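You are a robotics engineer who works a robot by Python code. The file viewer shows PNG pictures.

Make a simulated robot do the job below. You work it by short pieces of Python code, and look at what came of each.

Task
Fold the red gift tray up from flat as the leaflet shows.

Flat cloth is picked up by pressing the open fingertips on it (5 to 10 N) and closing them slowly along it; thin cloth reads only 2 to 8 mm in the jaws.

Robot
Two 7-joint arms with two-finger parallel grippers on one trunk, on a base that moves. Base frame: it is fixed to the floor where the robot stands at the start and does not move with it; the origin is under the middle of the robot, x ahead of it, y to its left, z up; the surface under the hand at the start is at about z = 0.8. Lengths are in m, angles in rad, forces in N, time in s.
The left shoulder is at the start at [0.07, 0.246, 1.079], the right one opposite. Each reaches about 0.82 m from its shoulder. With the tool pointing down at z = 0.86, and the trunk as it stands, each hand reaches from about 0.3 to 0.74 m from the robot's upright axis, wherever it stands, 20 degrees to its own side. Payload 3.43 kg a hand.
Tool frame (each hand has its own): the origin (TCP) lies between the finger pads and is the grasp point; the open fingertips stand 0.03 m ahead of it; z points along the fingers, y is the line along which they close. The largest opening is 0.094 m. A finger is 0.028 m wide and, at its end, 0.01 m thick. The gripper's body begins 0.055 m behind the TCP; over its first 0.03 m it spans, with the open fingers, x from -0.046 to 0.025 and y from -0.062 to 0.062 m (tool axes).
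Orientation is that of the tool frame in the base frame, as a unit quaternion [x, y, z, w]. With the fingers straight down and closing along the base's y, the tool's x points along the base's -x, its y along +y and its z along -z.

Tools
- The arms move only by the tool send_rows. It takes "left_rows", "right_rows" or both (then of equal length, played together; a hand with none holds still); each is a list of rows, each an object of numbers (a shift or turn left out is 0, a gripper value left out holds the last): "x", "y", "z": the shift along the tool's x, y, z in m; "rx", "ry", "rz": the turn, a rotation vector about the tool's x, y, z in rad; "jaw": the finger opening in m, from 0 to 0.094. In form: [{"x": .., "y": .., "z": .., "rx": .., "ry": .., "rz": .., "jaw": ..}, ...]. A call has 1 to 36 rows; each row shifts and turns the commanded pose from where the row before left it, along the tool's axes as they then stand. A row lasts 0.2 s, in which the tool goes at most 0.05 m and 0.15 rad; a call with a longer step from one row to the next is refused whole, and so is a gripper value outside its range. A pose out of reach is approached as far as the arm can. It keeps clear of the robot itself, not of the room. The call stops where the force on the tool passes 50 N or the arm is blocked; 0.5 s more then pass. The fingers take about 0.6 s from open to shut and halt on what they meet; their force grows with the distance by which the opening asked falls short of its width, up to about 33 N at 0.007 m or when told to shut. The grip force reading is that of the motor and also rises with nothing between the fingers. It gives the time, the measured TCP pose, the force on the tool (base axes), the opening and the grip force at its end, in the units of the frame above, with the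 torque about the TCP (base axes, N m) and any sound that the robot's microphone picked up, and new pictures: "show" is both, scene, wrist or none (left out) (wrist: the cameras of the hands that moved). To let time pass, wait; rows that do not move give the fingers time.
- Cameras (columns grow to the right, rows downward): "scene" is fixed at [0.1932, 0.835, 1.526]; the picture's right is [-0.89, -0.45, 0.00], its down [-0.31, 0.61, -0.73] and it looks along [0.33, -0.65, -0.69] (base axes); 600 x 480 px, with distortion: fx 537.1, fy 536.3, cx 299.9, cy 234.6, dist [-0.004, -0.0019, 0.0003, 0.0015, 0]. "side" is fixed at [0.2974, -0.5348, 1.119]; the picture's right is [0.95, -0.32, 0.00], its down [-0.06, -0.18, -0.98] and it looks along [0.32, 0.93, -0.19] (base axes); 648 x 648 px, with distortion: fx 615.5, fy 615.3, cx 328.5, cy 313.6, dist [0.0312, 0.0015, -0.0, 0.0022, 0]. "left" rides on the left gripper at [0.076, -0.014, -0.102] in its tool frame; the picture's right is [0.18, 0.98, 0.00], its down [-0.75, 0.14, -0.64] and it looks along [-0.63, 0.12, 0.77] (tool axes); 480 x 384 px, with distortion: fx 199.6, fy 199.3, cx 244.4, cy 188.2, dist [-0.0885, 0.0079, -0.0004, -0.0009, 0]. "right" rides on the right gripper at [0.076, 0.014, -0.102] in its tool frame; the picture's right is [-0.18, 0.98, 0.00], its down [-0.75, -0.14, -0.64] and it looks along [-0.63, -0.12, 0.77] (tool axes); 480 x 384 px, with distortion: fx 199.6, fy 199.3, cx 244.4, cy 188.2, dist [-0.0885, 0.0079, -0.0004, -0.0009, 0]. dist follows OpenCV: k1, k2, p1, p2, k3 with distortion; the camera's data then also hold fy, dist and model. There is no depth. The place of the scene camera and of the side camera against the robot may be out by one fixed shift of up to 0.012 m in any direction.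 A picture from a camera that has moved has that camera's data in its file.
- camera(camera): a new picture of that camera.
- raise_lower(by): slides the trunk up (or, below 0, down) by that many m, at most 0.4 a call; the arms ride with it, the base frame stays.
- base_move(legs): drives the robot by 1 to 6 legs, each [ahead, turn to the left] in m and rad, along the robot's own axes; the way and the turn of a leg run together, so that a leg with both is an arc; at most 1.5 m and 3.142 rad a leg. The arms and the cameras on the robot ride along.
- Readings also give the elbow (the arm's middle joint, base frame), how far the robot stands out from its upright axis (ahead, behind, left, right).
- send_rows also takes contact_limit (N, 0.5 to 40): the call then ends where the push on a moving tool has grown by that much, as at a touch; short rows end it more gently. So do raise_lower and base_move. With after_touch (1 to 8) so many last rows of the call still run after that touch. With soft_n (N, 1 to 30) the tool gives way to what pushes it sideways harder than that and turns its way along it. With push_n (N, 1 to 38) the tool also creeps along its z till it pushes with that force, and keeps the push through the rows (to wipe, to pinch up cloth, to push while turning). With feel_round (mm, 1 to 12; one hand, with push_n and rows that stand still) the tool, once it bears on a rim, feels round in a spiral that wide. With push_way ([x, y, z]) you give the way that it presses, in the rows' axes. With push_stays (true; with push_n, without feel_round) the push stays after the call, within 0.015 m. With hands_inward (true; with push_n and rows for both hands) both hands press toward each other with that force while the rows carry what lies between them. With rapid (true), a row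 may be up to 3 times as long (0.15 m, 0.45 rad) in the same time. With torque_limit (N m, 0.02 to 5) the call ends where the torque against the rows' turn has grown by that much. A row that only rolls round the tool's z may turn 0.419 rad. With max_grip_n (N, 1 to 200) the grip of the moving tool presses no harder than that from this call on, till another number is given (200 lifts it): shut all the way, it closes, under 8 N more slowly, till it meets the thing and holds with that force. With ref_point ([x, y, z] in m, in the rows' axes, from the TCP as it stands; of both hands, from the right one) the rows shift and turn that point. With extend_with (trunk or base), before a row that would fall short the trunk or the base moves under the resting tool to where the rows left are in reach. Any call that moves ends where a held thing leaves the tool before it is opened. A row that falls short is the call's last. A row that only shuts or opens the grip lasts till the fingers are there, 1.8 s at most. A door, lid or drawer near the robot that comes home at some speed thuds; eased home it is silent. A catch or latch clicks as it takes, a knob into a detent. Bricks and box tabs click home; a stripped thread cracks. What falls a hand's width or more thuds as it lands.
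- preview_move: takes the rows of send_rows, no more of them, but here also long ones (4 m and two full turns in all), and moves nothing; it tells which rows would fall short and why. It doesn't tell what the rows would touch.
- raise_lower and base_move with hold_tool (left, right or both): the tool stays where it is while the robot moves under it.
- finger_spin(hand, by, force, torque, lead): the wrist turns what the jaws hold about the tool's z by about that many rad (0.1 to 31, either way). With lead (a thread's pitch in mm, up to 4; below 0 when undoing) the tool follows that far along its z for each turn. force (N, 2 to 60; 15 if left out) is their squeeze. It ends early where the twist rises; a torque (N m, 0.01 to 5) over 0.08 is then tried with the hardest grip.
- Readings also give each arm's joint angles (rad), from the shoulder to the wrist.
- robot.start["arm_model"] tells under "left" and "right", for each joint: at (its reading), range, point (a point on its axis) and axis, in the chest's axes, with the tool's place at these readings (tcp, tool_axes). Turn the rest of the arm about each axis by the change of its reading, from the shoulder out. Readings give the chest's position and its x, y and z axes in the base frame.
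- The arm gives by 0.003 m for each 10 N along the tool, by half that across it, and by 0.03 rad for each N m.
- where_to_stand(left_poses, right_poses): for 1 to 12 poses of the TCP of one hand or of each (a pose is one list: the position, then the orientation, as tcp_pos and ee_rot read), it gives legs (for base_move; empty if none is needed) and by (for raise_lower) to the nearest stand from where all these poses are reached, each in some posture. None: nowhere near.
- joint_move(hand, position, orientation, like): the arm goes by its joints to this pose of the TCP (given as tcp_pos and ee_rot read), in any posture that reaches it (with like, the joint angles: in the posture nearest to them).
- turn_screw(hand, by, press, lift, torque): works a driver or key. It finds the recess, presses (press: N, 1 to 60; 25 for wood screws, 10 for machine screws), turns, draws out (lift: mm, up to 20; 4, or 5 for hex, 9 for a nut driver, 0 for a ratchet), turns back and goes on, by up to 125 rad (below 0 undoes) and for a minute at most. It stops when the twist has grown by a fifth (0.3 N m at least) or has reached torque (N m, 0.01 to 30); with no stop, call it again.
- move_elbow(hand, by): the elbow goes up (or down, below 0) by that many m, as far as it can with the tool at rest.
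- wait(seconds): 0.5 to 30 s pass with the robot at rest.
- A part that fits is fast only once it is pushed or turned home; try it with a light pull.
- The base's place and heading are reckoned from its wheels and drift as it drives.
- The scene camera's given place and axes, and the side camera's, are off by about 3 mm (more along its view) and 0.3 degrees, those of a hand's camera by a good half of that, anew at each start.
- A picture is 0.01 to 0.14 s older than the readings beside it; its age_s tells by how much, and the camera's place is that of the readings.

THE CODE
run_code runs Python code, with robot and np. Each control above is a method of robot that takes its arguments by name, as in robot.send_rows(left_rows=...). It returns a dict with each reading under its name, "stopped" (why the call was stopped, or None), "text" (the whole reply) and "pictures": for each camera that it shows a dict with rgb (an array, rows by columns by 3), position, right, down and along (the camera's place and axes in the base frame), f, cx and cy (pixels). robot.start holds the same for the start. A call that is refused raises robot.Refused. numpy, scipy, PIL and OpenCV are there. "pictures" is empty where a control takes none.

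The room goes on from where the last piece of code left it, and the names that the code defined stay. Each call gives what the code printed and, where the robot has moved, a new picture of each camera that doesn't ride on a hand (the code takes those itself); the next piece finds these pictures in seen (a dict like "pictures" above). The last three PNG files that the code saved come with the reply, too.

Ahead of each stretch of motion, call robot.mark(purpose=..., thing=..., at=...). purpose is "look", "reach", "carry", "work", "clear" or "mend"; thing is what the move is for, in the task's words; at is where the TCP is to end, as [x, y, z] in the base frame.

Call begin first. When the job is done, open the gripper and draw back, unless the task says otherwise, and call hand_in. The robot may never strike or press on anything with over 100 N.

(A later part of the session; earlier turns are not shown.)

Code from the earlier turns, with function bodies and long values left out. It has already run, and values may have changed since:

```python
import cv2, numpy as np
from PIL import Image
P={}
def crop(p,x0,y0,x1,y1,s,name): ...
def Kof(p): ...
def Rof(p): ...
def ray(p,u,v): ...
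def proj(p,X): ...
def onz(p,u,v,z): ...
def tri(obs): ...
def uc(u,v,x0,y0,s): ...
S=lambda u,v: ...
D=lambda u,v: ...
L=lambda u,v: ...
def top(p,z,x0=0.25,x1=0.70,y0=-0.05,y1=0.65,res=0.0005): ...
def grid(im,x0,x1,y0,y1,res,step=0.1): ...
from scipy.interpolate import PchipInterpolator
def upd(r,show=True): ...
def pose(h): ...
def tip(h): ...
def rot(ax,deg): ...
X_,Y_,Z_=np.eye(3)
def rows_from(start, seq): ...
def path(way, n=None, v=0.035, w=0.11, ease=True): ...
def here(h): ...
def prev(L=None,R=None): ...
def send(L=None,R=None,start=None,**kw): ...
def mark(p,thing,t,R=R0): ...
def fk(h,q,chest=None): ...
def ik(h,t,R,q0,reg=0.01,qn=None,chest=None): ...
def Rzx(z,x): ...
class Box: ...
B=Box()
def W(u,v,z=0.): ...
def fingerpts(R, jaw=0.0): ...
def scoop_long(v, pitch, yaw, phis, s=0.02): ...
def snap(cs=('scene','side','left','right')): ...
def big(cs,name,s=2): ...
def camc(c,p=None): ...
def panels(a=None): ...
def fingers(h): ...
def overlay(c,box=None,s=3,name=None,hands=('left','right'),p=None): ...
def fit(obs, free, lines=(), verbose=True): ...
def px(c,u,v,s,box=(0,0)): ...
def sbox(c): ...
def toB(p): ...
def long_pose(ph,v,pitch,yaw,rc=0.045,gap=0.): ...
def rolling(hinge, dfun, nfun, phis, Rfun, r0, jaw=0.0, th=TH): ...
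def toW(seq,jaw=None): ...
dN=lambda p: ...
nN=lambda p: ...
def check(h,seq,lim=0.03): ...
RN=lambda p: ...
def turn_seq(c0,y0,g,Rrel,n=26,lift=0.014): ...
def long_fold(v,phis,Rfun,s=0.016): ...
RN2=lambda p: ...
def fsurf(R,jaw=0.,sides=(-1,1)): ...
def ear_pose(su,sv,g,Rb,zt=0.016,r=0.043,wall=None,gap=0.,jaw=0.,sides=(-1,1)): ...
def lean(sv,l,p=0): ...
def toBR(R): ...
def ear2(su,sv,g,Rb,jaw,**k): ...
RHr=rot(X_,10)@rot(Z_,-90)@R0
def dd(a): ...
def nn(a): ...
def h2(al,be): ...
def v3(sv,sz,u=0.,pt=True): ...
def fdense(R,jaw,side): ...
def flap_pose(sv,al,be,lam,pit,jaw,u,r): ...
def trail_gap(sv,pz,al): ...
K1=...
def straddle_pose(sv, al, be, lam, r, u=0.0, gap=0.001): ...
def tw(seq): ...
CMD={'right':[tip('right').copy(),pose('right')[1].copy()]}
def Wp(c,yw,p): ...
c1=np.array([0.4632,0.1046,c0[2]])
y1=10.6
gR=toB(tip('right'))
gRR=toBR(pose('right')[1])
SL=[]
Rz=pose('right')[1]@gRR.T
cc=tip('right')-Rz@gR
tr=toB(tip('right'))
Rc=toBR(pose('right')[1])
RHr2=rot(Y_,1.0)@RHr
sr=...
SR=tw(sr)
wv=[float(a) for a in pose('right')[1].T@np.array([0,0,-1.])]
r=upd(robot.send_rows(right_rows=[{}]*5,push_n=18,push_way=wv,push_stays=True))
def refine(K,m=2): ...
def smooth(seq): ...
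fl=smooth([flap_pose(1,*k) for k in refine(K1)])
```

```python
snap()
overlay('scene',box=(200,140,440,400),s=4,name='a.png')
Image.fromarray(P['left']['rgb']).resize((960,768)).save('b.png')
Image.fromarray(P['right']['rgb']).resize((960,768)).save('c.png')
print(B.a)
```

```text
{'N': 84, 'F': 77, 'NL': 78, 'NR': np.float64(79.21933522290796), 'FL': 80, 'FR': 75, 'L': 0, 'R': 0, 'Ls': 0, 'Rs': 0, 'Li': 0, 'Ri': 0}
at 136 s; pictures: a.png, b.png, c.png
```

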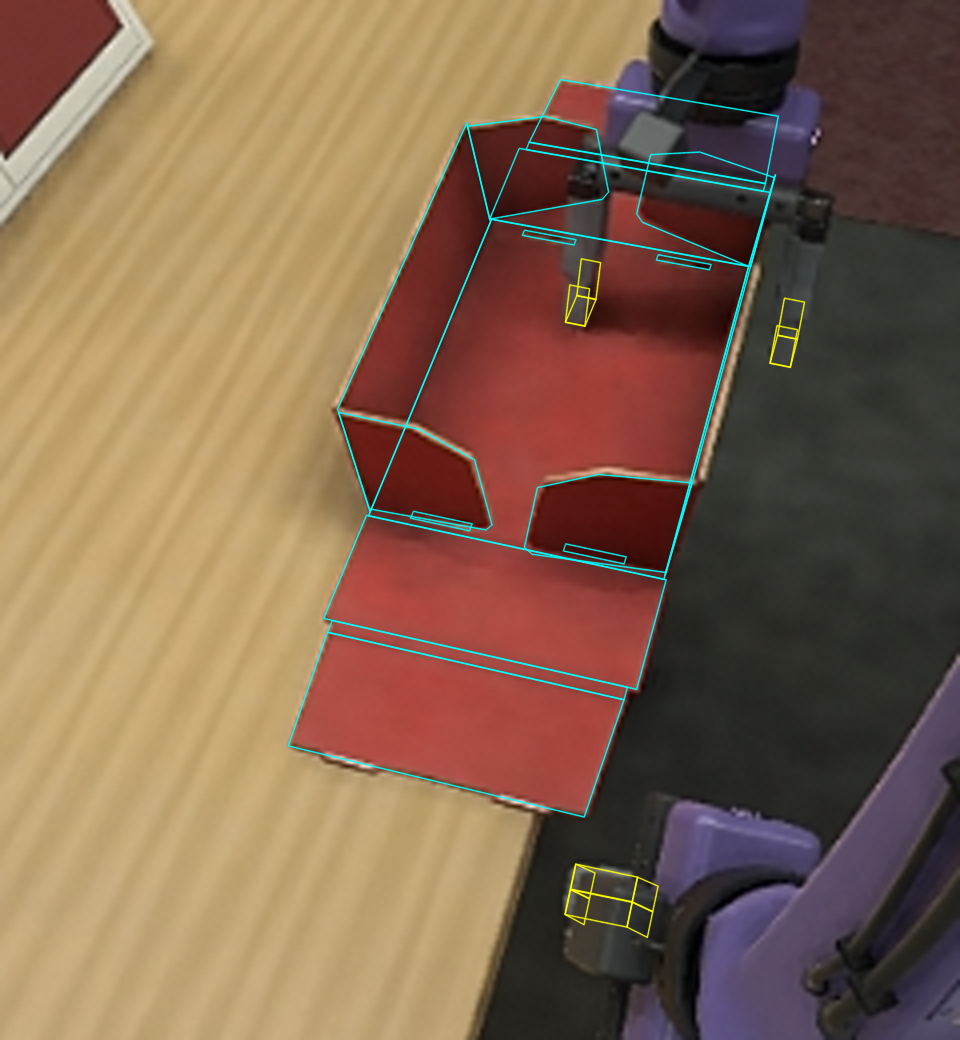

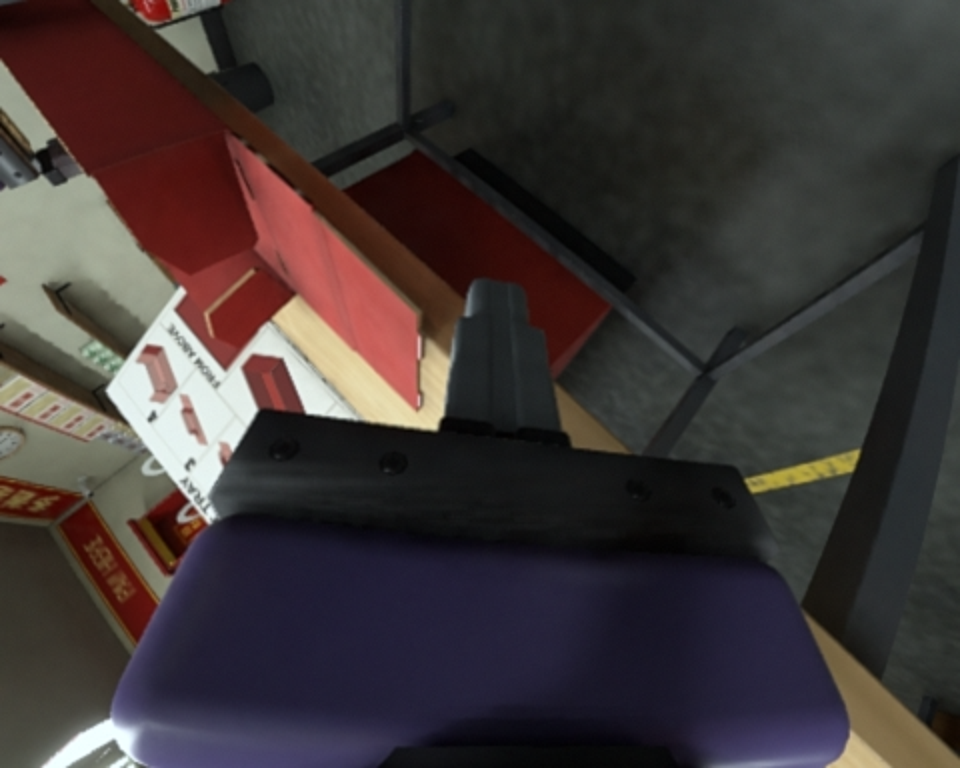

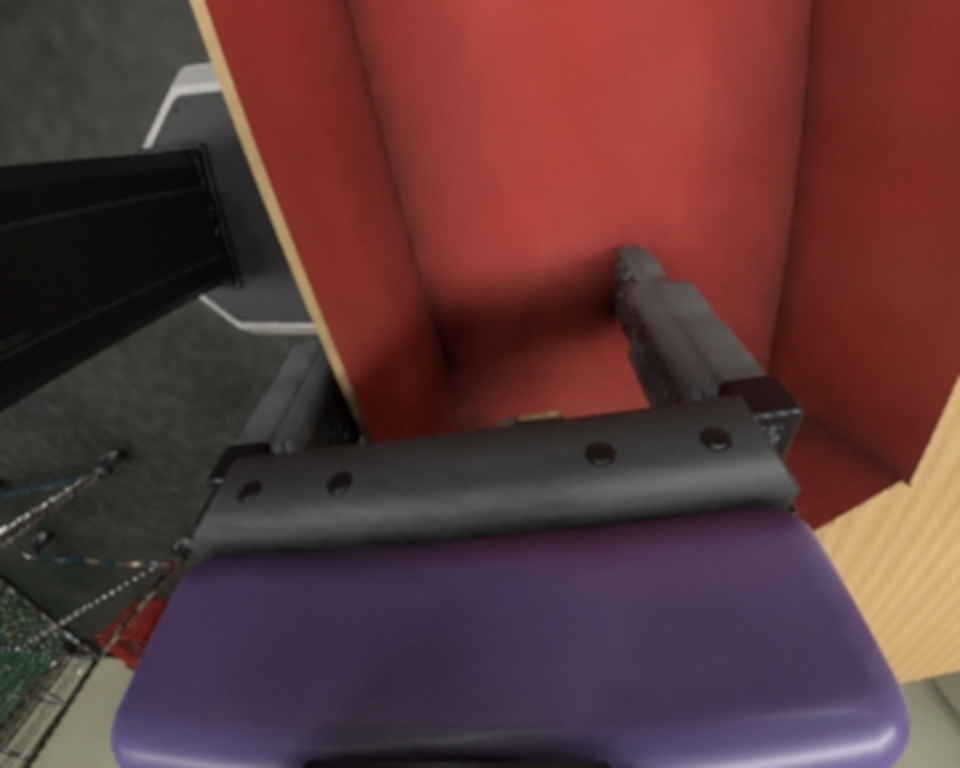

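```python
t0=toB(tip('left')); Rb0=toBR(pose('left')[1])
lead=[(np.array([-0.074,0.263,-0.027]),fl[0][1],0.0),(np.array([-0.069,0.248,-0.041]),fl[0][1],0.0),(np.array([-0.065,0.233,-0.047]),fl[0][1],0.0)]
seq=tw(lead+fl[1:13])
check('left',seq,0.025)
mark('work','left end wall of the red gift tray',seq[-1][0],seq[-1][1])
r=send(L=seq,show='both')
snap()
B.a.update(L=45,Ls=17,Li=17)
overlay('scene',box=(200,140,440,400),s=4,name='a.png')
overlay('left',s=2,name='b.png')
overlay('right',s=2,name='c.png')
```

```text
left steps mm [12 21 17 10  9 10 11 13 16 16 15 14 12 10 10]
t 139.3 stopped: None
  left tip [0.3957 0.283  0.8749] z [ 0.3678 -0.6632 -0.6518] F [-0.8, -0.2, -1.0] M [0.04, 0.04, -0.06] jaw 0.0236 0.1 q [2.775, 0.325, -0.578, 2.293, 1.405, -1.079, -1.016]
  right tip [0.4305 0.0473 0.804 ] z [-0.0178  0.1751 -0.9844] F [1.5, -0.2, 16.6] M [-0.01, -0.91, -0.04] jaw 0.094 0.0 q [1.203, 0.321, 1.787, 1.74, 0.693, 1.883, -0.998]
left joints allow a turn about the tool's z of: [2.094, -4.014]
chest position: [-0.0014, 0.0005, 1.0767]
stops so far: 2, the hardest at 61 N
at 139 s; pictures: scene, side, a.png, b.png, c.png
```

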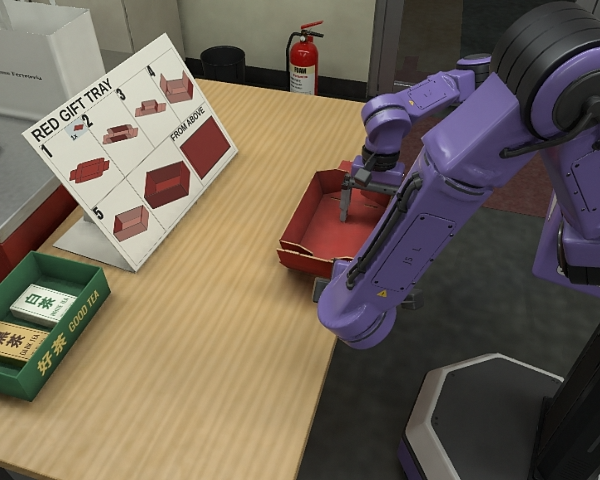

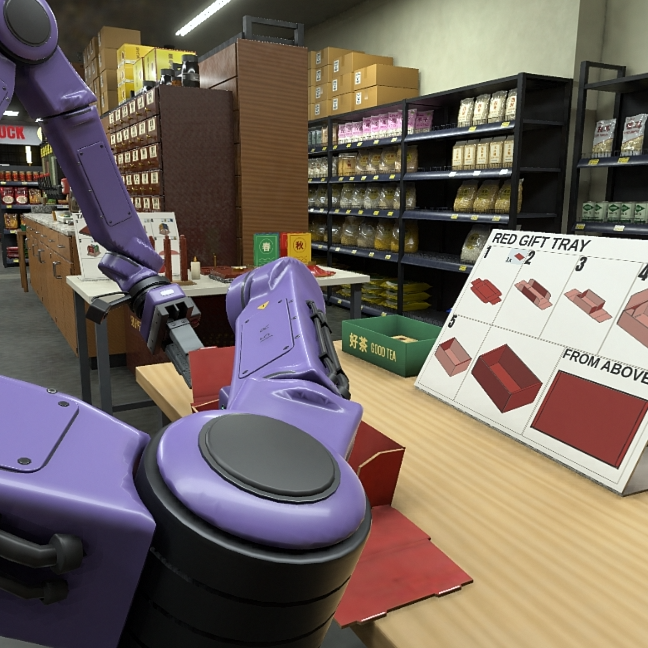

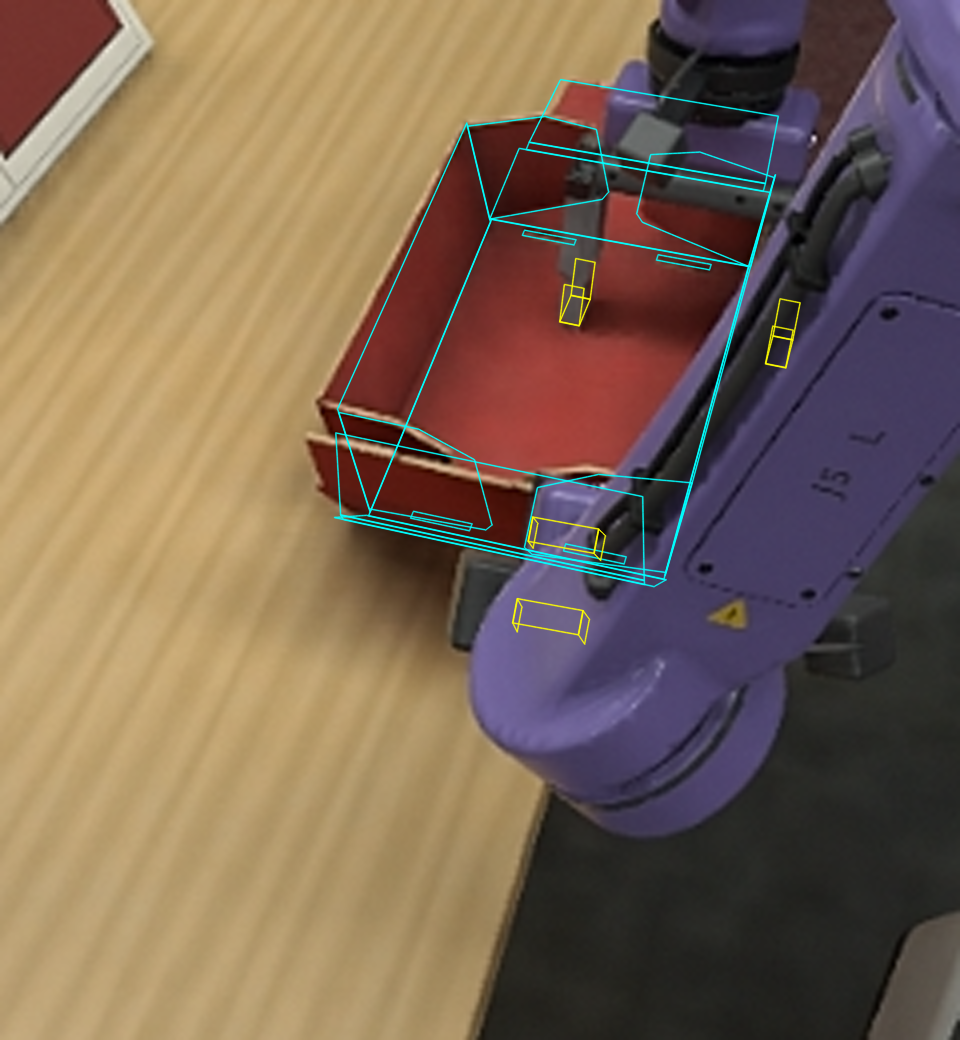

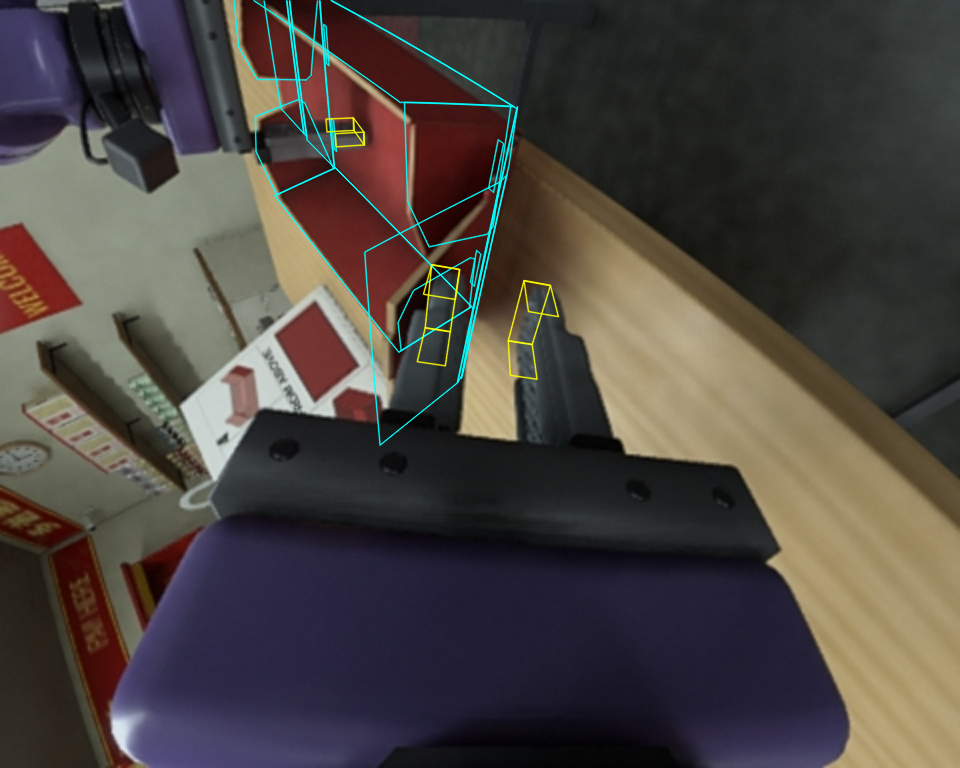

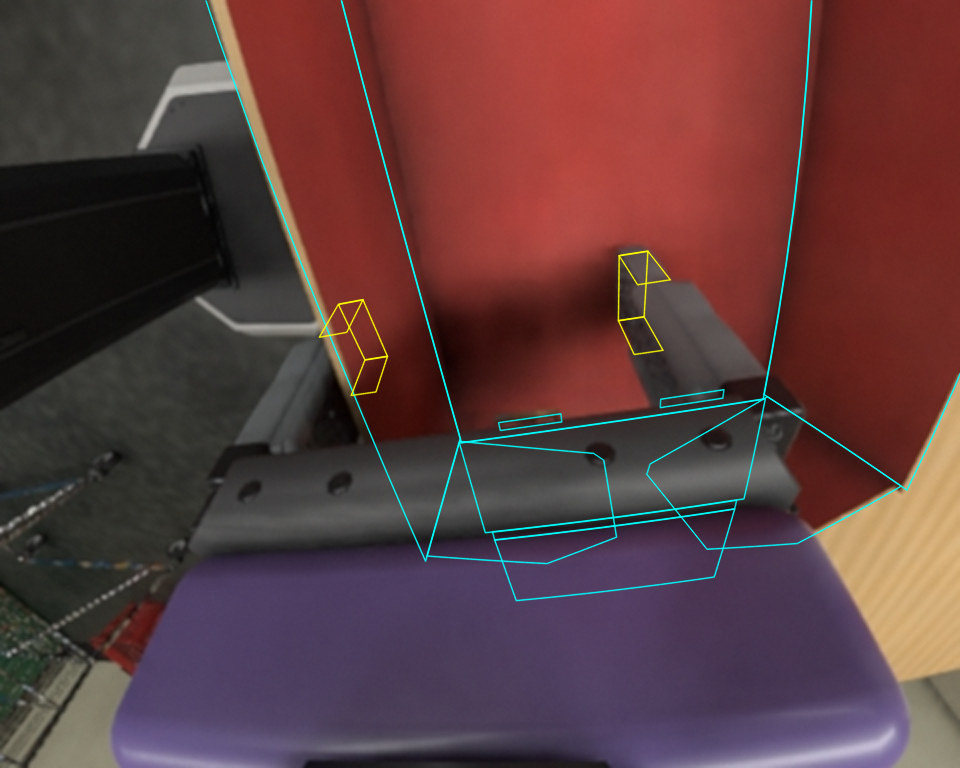

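```python
def cr(c,box,s,name):
    x0,y0,x1,y1=box; im=cv2.resize(np.ascontiguousarray(P[c]['rgb'][y0:y1,x0:x1]),None,fx=s,fy=s,interpolation=cv2.INTER_CUBIC)
    im=(255*(im/255.)**0.7).astype(np.uint8); Image.fromarray(im).save(name)
cr('scene',(265,160,385,290),8,'a.png')
cr('left',(150,20,290,210),6,'b.png')
cr('side',(150,310,280,430),8,'c.png')
```

```text
at 139 s; pictures: a.png, b.png, c.png
```

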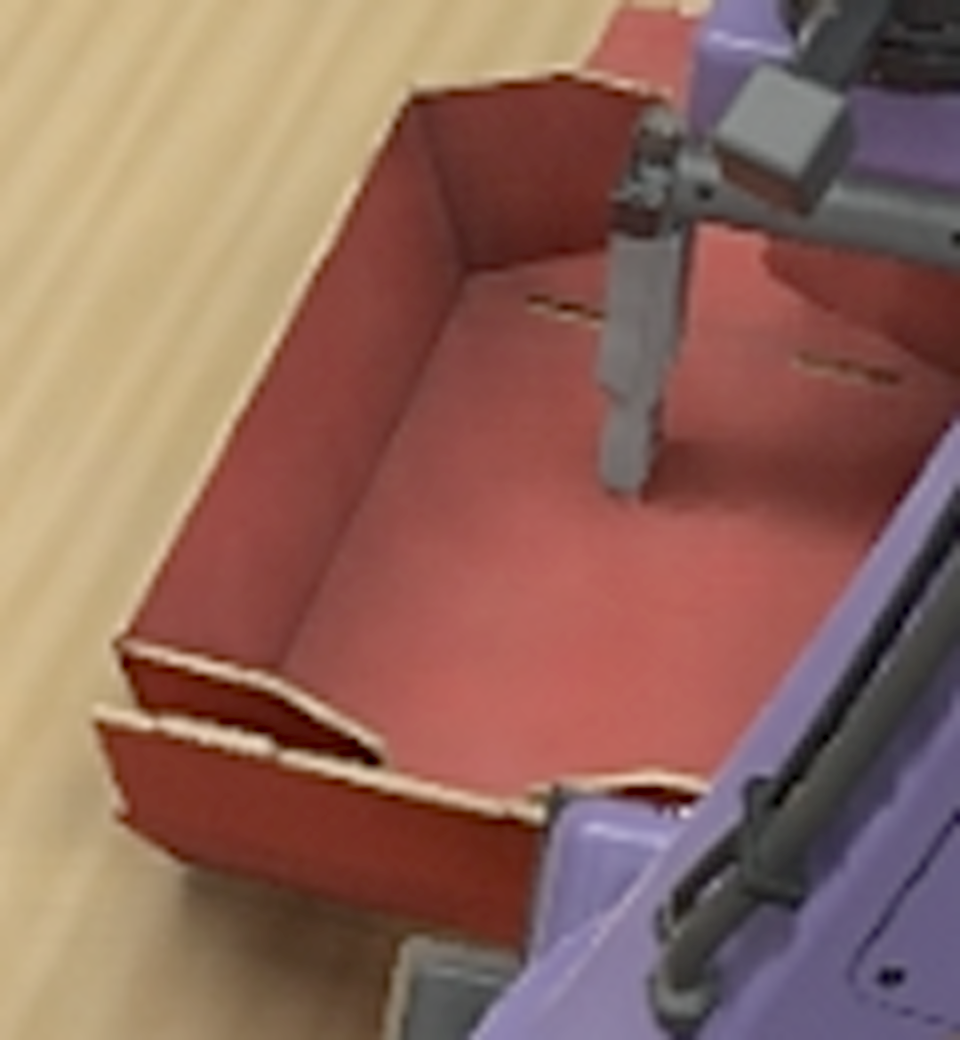

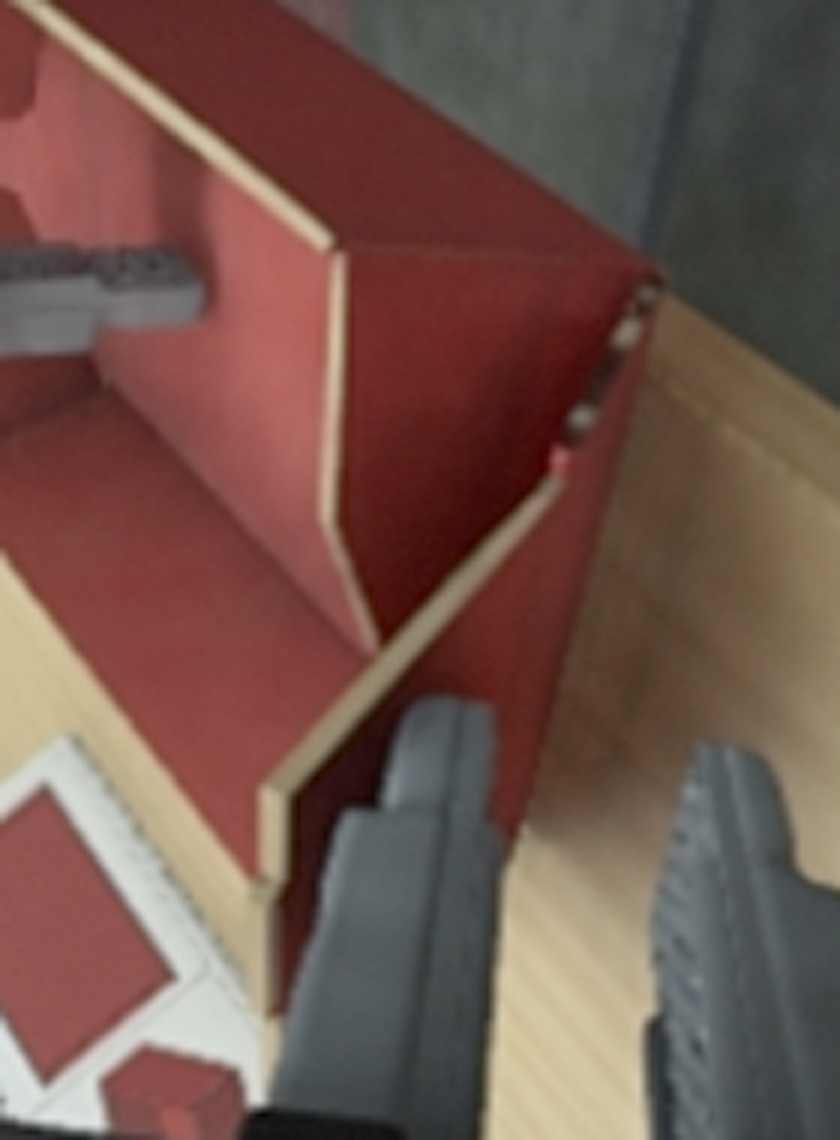

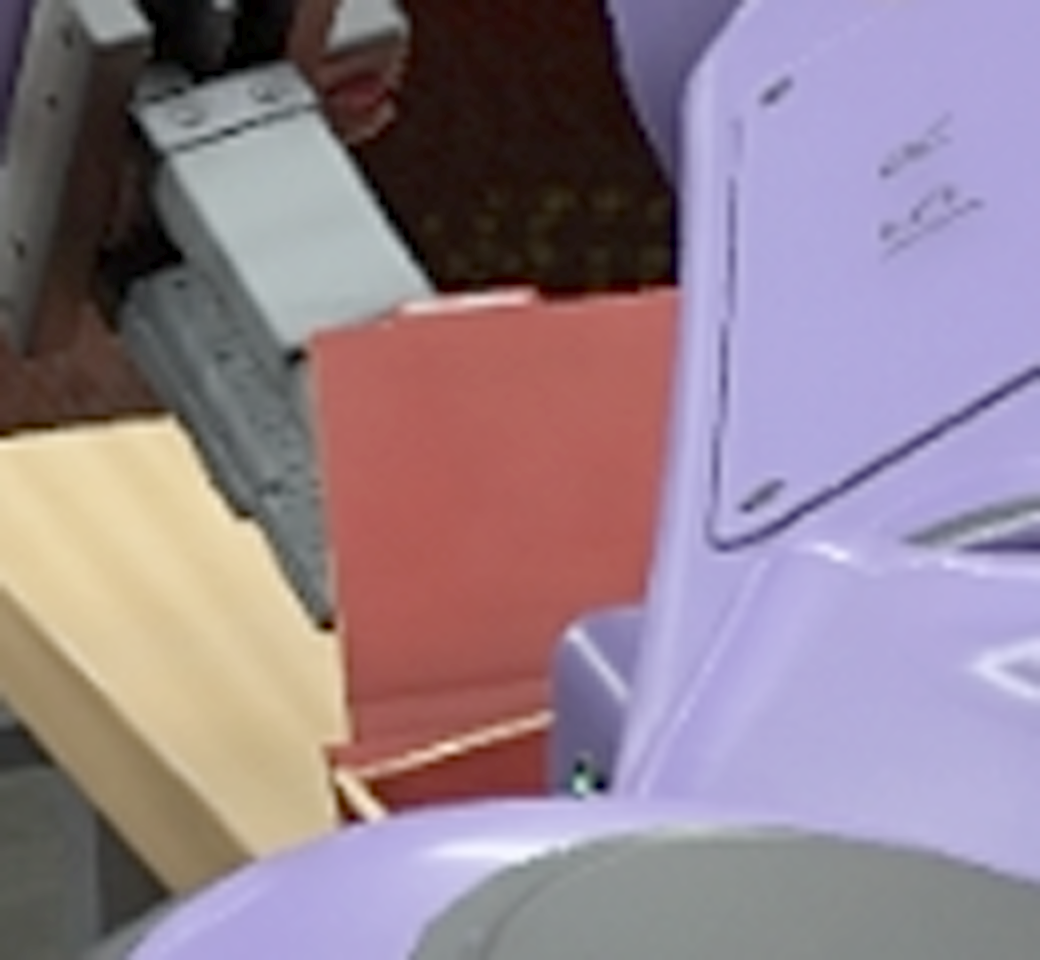

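```python
bs=(265,160); bl=(150,20); bd=(150,310)
obs=[('scene','F',2,*px('scene',120,645,8,bs)),('scene','F',3,*px('scene',412,95,8,bs)),('scene','F',0,*px('scene',465,272,8,bs)),
('scene','Li',2,*px('scene',97,713,8,bs)),('scene','L',2,*px('scene',118,820,8,bs)),('scene','slotR-1','c',*px('scene',850,368,8,bs)),
('left','N',2,*px('left',335,245,6,bl)),('left','Li',3,*px('left',272,793,6,bl)),('left','L',3,*px('left',560,458,6,bl)),
('side','Li',3,*px('side',313,335,8,bd)),('side','L',3,*px('side',328,748,8,bd)),('side','N',2,*px('side',340,775,8,bd))]
print(B.c,B.yaw)
fit(obs,['x','y','yaw','N','F','L','Ls','Li'])
overlay('scene',box=(265,160,385,290),s=8,name='a.png')
overlay('left',box=(150,20,290,210),s=6,name='b.png')
overlay('side',box=(150,310,280,430),s=8,name='c.png')
print(toB(tip('left')),toB(tip('right')))
```

```text
[0.4632 0.1046 0.802 ] 10.6
{'x': np.float64(466.0), 'y': np.float64(107.8), 'yaw': np.float64(8.2), 'N': np.float64(81.3), 'F': np.float64(75.9), 'L': np.float64(54.0), 'Ls': np.float64(-21.2), 'Li': np.float64(34.9)} rms mm 1.02
[-0.0447  0.1834  0.0729] [-0.0438 -0.0549  0.002 ]
at 139 s; pictures: a.png, b.png, c.png
```

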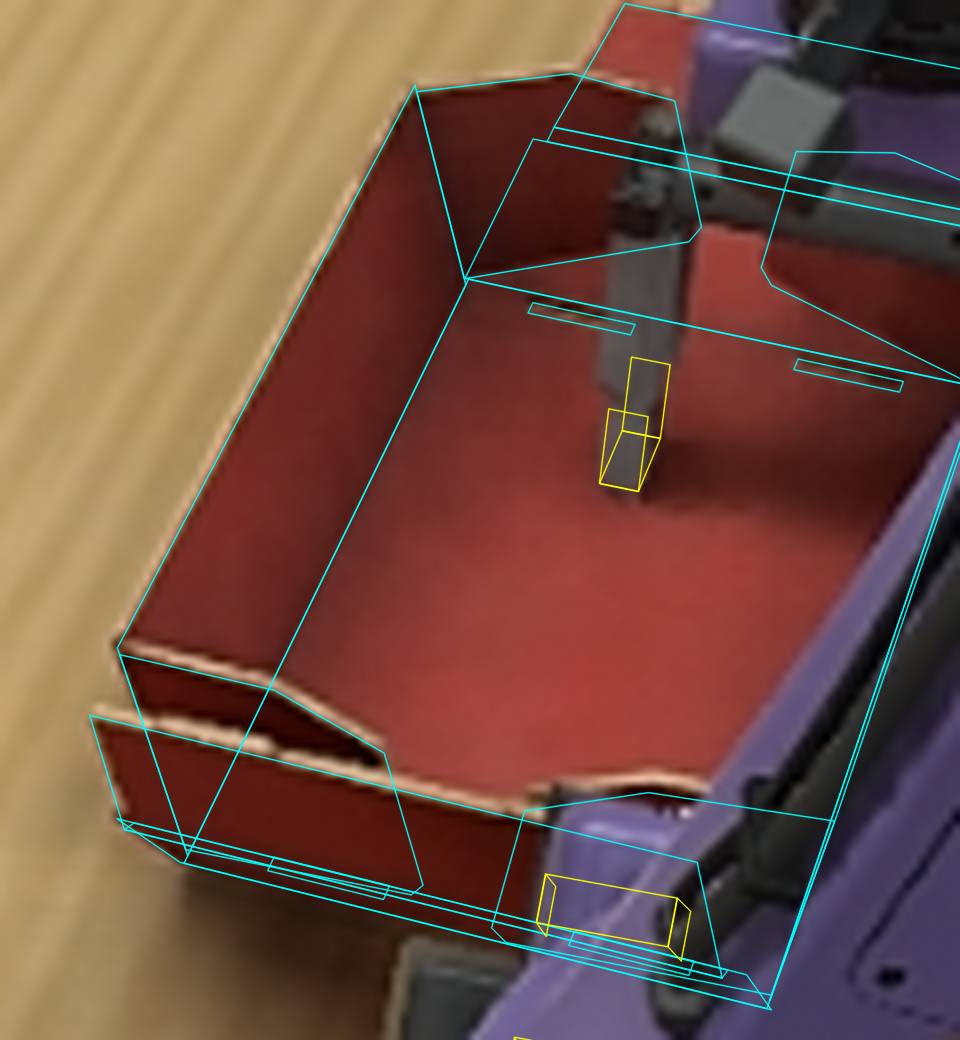

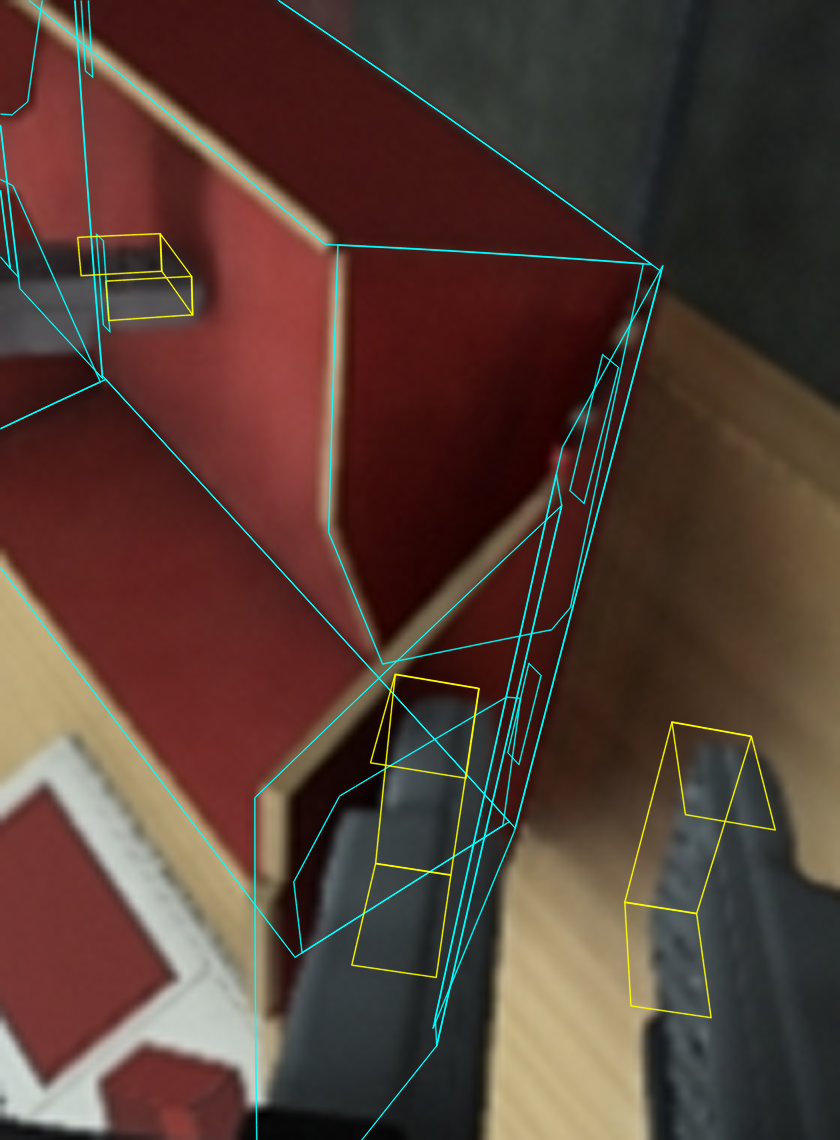

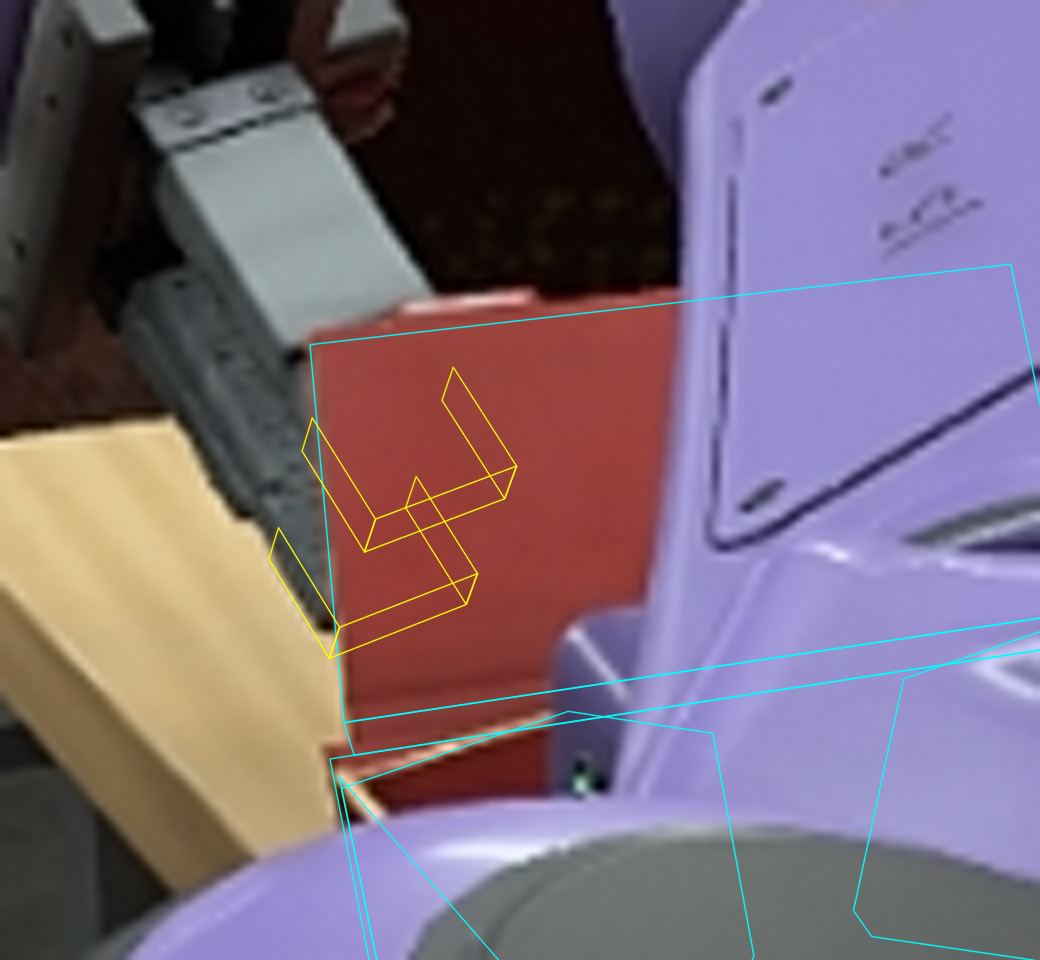

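```python
B.a.update(Ls=0,Li=0)
def fit_ab(obs,extra=(),end='L',lines=()):
    # top creases share their angle
    class D(dict):
        def __setitem__(s,k,v):
            dict.__setitem__(s,k,v)
            if k==end+'s': dict.__setitem__(s,end+'i',v)
    B.a=D(B.a); B.a[end+'s']=B.a[end+'s']; fit(obs,list(extra)+[end,end+'s'],lines); B.a=dict(B.a)
fit_ab(obs,['x','y','yaw','N','F'])
for r_ in (0.03,0.034,0.038): print(r_,flap_pose(1,B.a['L'],2*B.a['Ls'],48,14,0.024,-0.045,r_)[0])
print(toB(tip('left')))
K1b=[(53,17,48,14,0.024,-0.045,0.034),(62,21,52,9,0.036,-0.034,0.036),(72,25,55,5,0.046,-0.024,0.038),(80,32,56,2,0.052,-0.017,0.038),(84,44,55,0,0.054,-0.015,0.038),(86,59,52,0,0.055,-0.015,0.038),(86,76,46,0,0.056,-0.015,0.038)]
f2=smooth([flap_pose(1,*k) for k in refine(K1b)])
for k,p in zip(refine(K1b),f2): print(np.round(k[:3]),np.round(p[0],4),round(p[2],4),np.round(trail_gap(1,p,k[0]),4))
K2=[(85,86,39,.037),(86,97,32,.038),(86,110,24,.039),(86,124,16,.040),(87,137,10,.041)]
K3=[(87,150,5,.042),(88,161,2,.042),(88,170,0,.042)]
for k in K2+K3: p=straddle_pose(1,*k,u=-0.015); print(k,np.round(p[0],4),round(p[2],4),np.round(trail_gap(1,p,k[0]),4))
```

```text
{'x': np.float64(466.0), 'y': np.float64(107.6), 'yaw': np.float64(8.2), 'N': np.float64(81.4), 'F': np.float64(75.8), 'L': np.float64(53.7), 'Ls': np.float64(5.4)} rms mm 1.04
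0.03 [-0.045   0.1864  0.0672]
0.034 [-0.045   0.1881  0.0708]
0.038 [-0.045   0.1898  0.0745]
[-0.0445  0.1837  0.0729]
[53. 17. 48.] [-0.045   0.186   0.0725] 0.024 [0.0229 0.101 ]
[57. 19. 50.] [-0.0394  0.179   0.0757] 0.0303 [0.0258 0.0963]
[62. 21. 52.] [-0.034   0.1709  0.0787] 0.036 [0.0273 0.0909]
[67. 23. 54.] [-0.0289  0.1612  0.0809] 0.0414 [0.0276 0.0843]
[72. 25. 55.] [-0.0241  0.1508  0.0819] 0.046 [0.026  0.0773]
[76. 28. 56.] [-0.0202  0.1403  0.0815] 0.0496 [0.0229 0.0706]
[80. 32. 56.] [-0.0174  0.1306  0.08  ] 0.052 [0.0187 0.0647]
[82. 37. 56.] [-0.0158  0.1222  0.0778] 0.0532 [0.0138 0.0601]
[84. 44. 55.] [-0.0152  0.1152  0.0751] 0.054 [0.0094 0.0561]
[85. 51. 54.] [-0.015   0.1098  0.0722] 0.0545 [0.0061 0.0526]
[86. 59. 52.] [-0.015   0.1058  0.069 ] 0.055 [0.0039 0.0494]
[86. 67. 49.] [-0.015   0.1033  0.0655] 0.0555 [0.0026 0.0464]
[86. 76. 46.] [-0.015   0.1015  0.0617] 0.056 [0.0024 0.0436]
(85, 86, 39, 0.037) [-0.015   0.0991  0.0598] 0.0549 [0.001  0.0445]
(86, 97, 32, 0.038) [-0.015   0.0967  0.0546] 0.0536 [0.001  0.0423]
(86, 110, 24, 0.039) [-0.015   0.0963  0.0491] 0.0505 [0.001  0.0407]
(86, 124, 16, 0.04) [-0.015   0.097   0.0428] 0.046 [0.001  0.0383]
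(87, 137, 10, 0.041) [-0.015   0.0981  0.0359] 0.041 [0.001  0.0341]
(87, 150, 5, 0.042) [-0.015  0.101  0.03 ] 0.0344 [0.001  0.0302]
(88, 161, 2, 0.042) [-0.015   0.1037  0.0257] 0.0274 [0.001  0.0269]
(88, 170, 0, 0.042) [-0.015   0.1068  0.0234] 0.0212 [0.001 0.025]
at 139 s; pictures: none, as the robot has not moved
```

```python
d0=toB(tip('left'))-f2[0][0]
seqb=[(p[0]+d0*max(0,1-i/4),p[1],p[2]) for i,p in enumerate(f2)][1:11]
seq=tw(seqb); check('left',seq,0.02)
mark('work','left end wall of the red gift tray',seq[-1][0],seq[-1][1])
r=send(L=seq,contact_limit=12,show='both')
snap()
B.a.update(L=88,Ls=28,Li=28)
overlay('scene',box=(265,160,385,290),s=8,name='a.png')
overlay('left',s=2,name='b.png')
cr('side',(150,310,280,430),8,'c.png')
print(toB(tip('left')))
```

```text
left steps mm [ 9 10 11 11 11 10  9  7  6  5]
t 143.4 stopped: None
  left tip [0.4365 0.211  0.8734] z [ 0.1147 -0.7864 -0.607 ] F [-0.1, 1.5, 4.4] M [-0.2, -0.03, 0.0] jaw 0.055 1.3 q [2.566, 0.288, -0.286, 2.051, 1.326, -1.218, -0.693]
  right tip [0.4304 0.0472 0.804 ] z [-0.0179  0.1752 -0.9844] F [1.1, -0.1, 16.7] M [0.02, -0.92, -0.04] jaw 0.094 0.6 q [1.203, 0.321, 1.789, 1.74, 0.693, 1.883, -0.998]
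left joints allow a turn about the tool's z of: [3.491, -3.665]
chest position: [-0.0016, 0.0003, 1.0763]
stops so far: 2, the hardest at 61 N
[-0.0144  0.1066  0.0714]
at 143 s; pictures: scene, side, a.png, b.png, c.png
```

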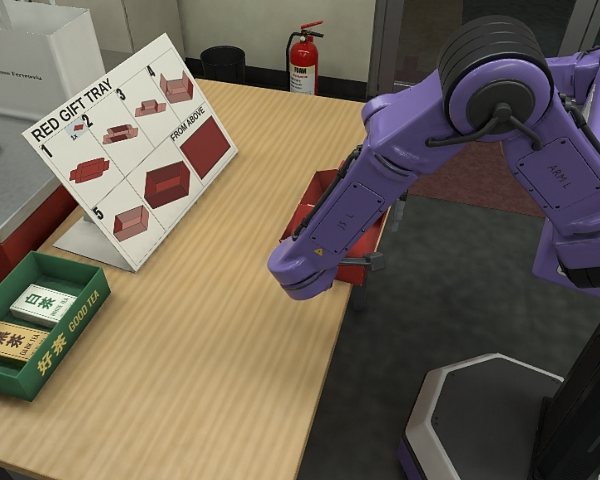

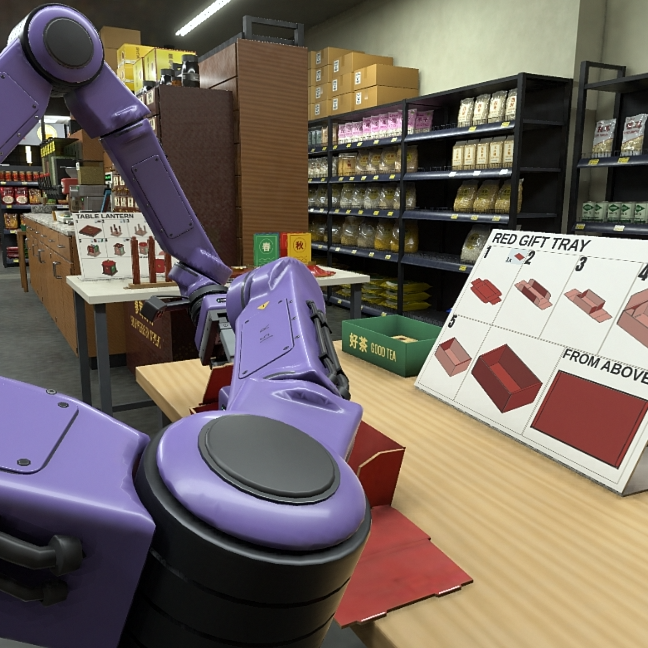

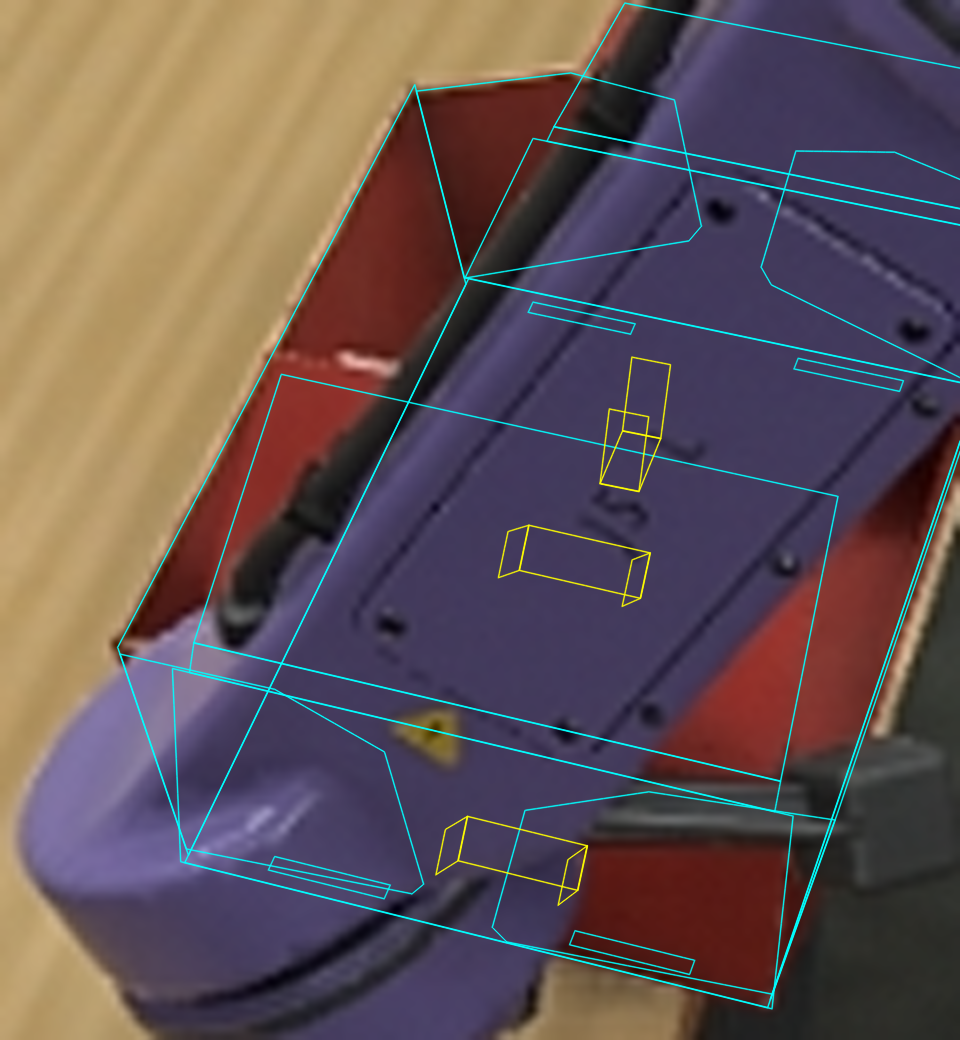

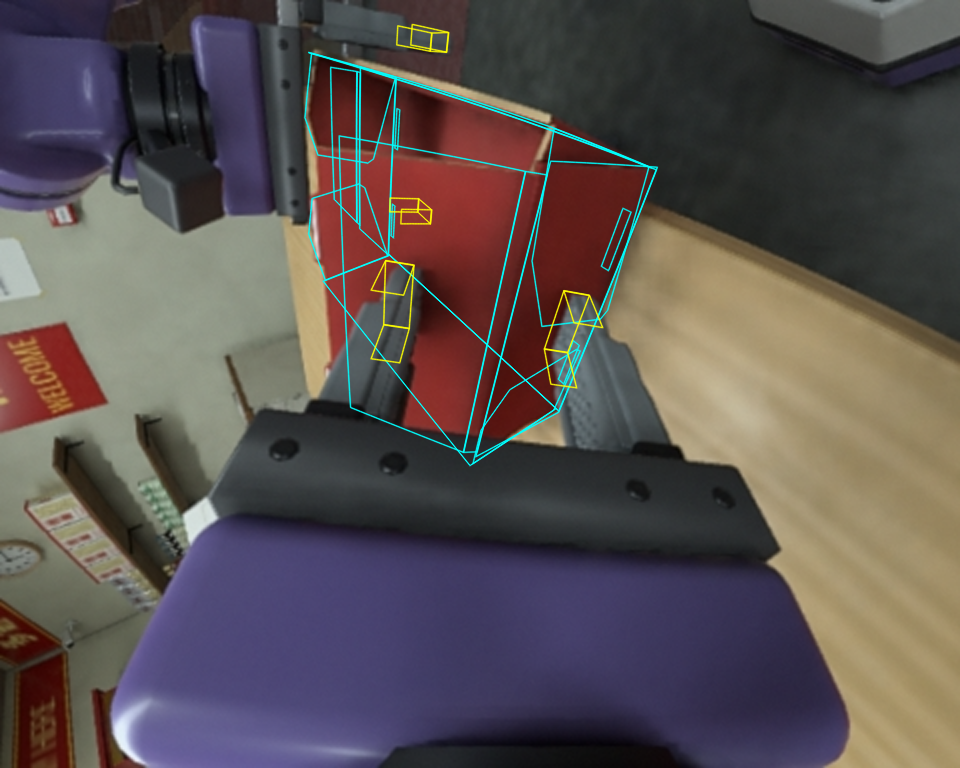

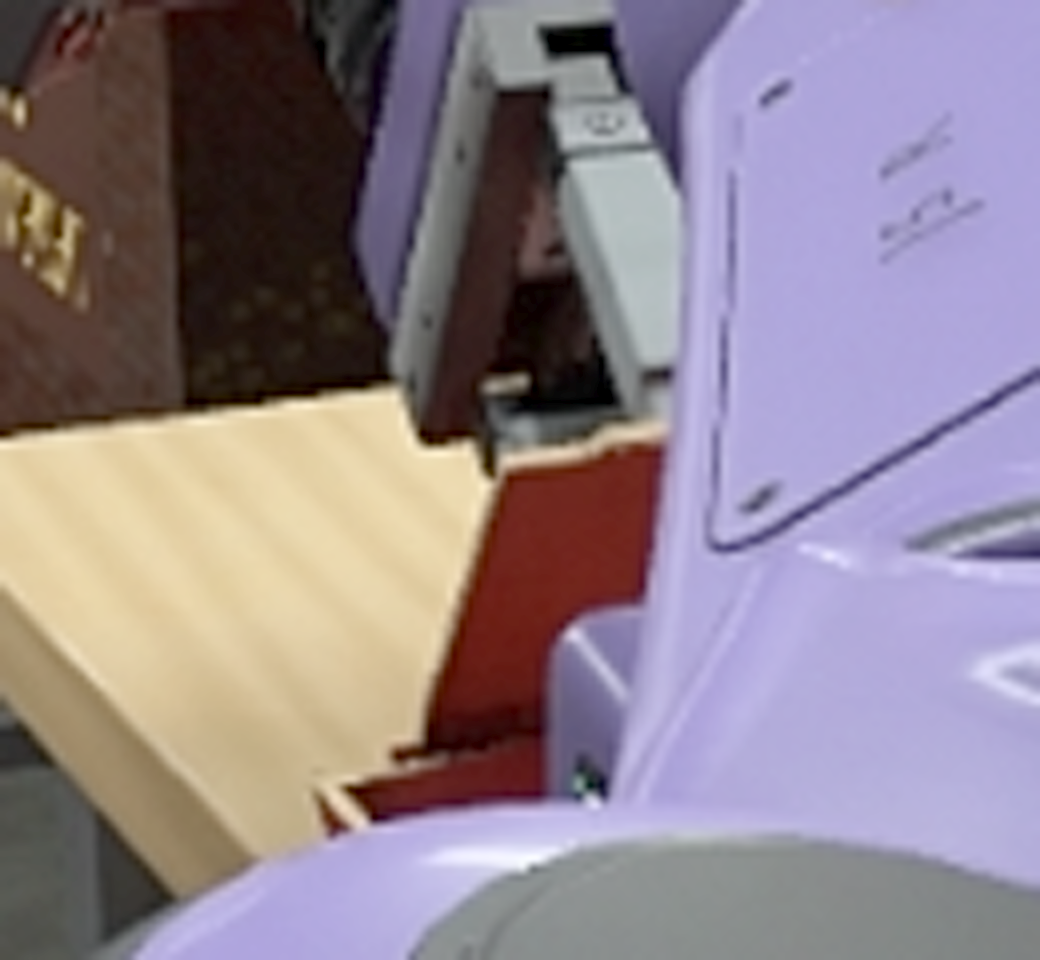

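```python
cr('left',(140,20,350,230),5,'b.png')
Image.fromarray(P['right']['rgb']).resize((960,768)).save('c.png')
```

```text
at 143 s; pictures: b.png, c.png
```

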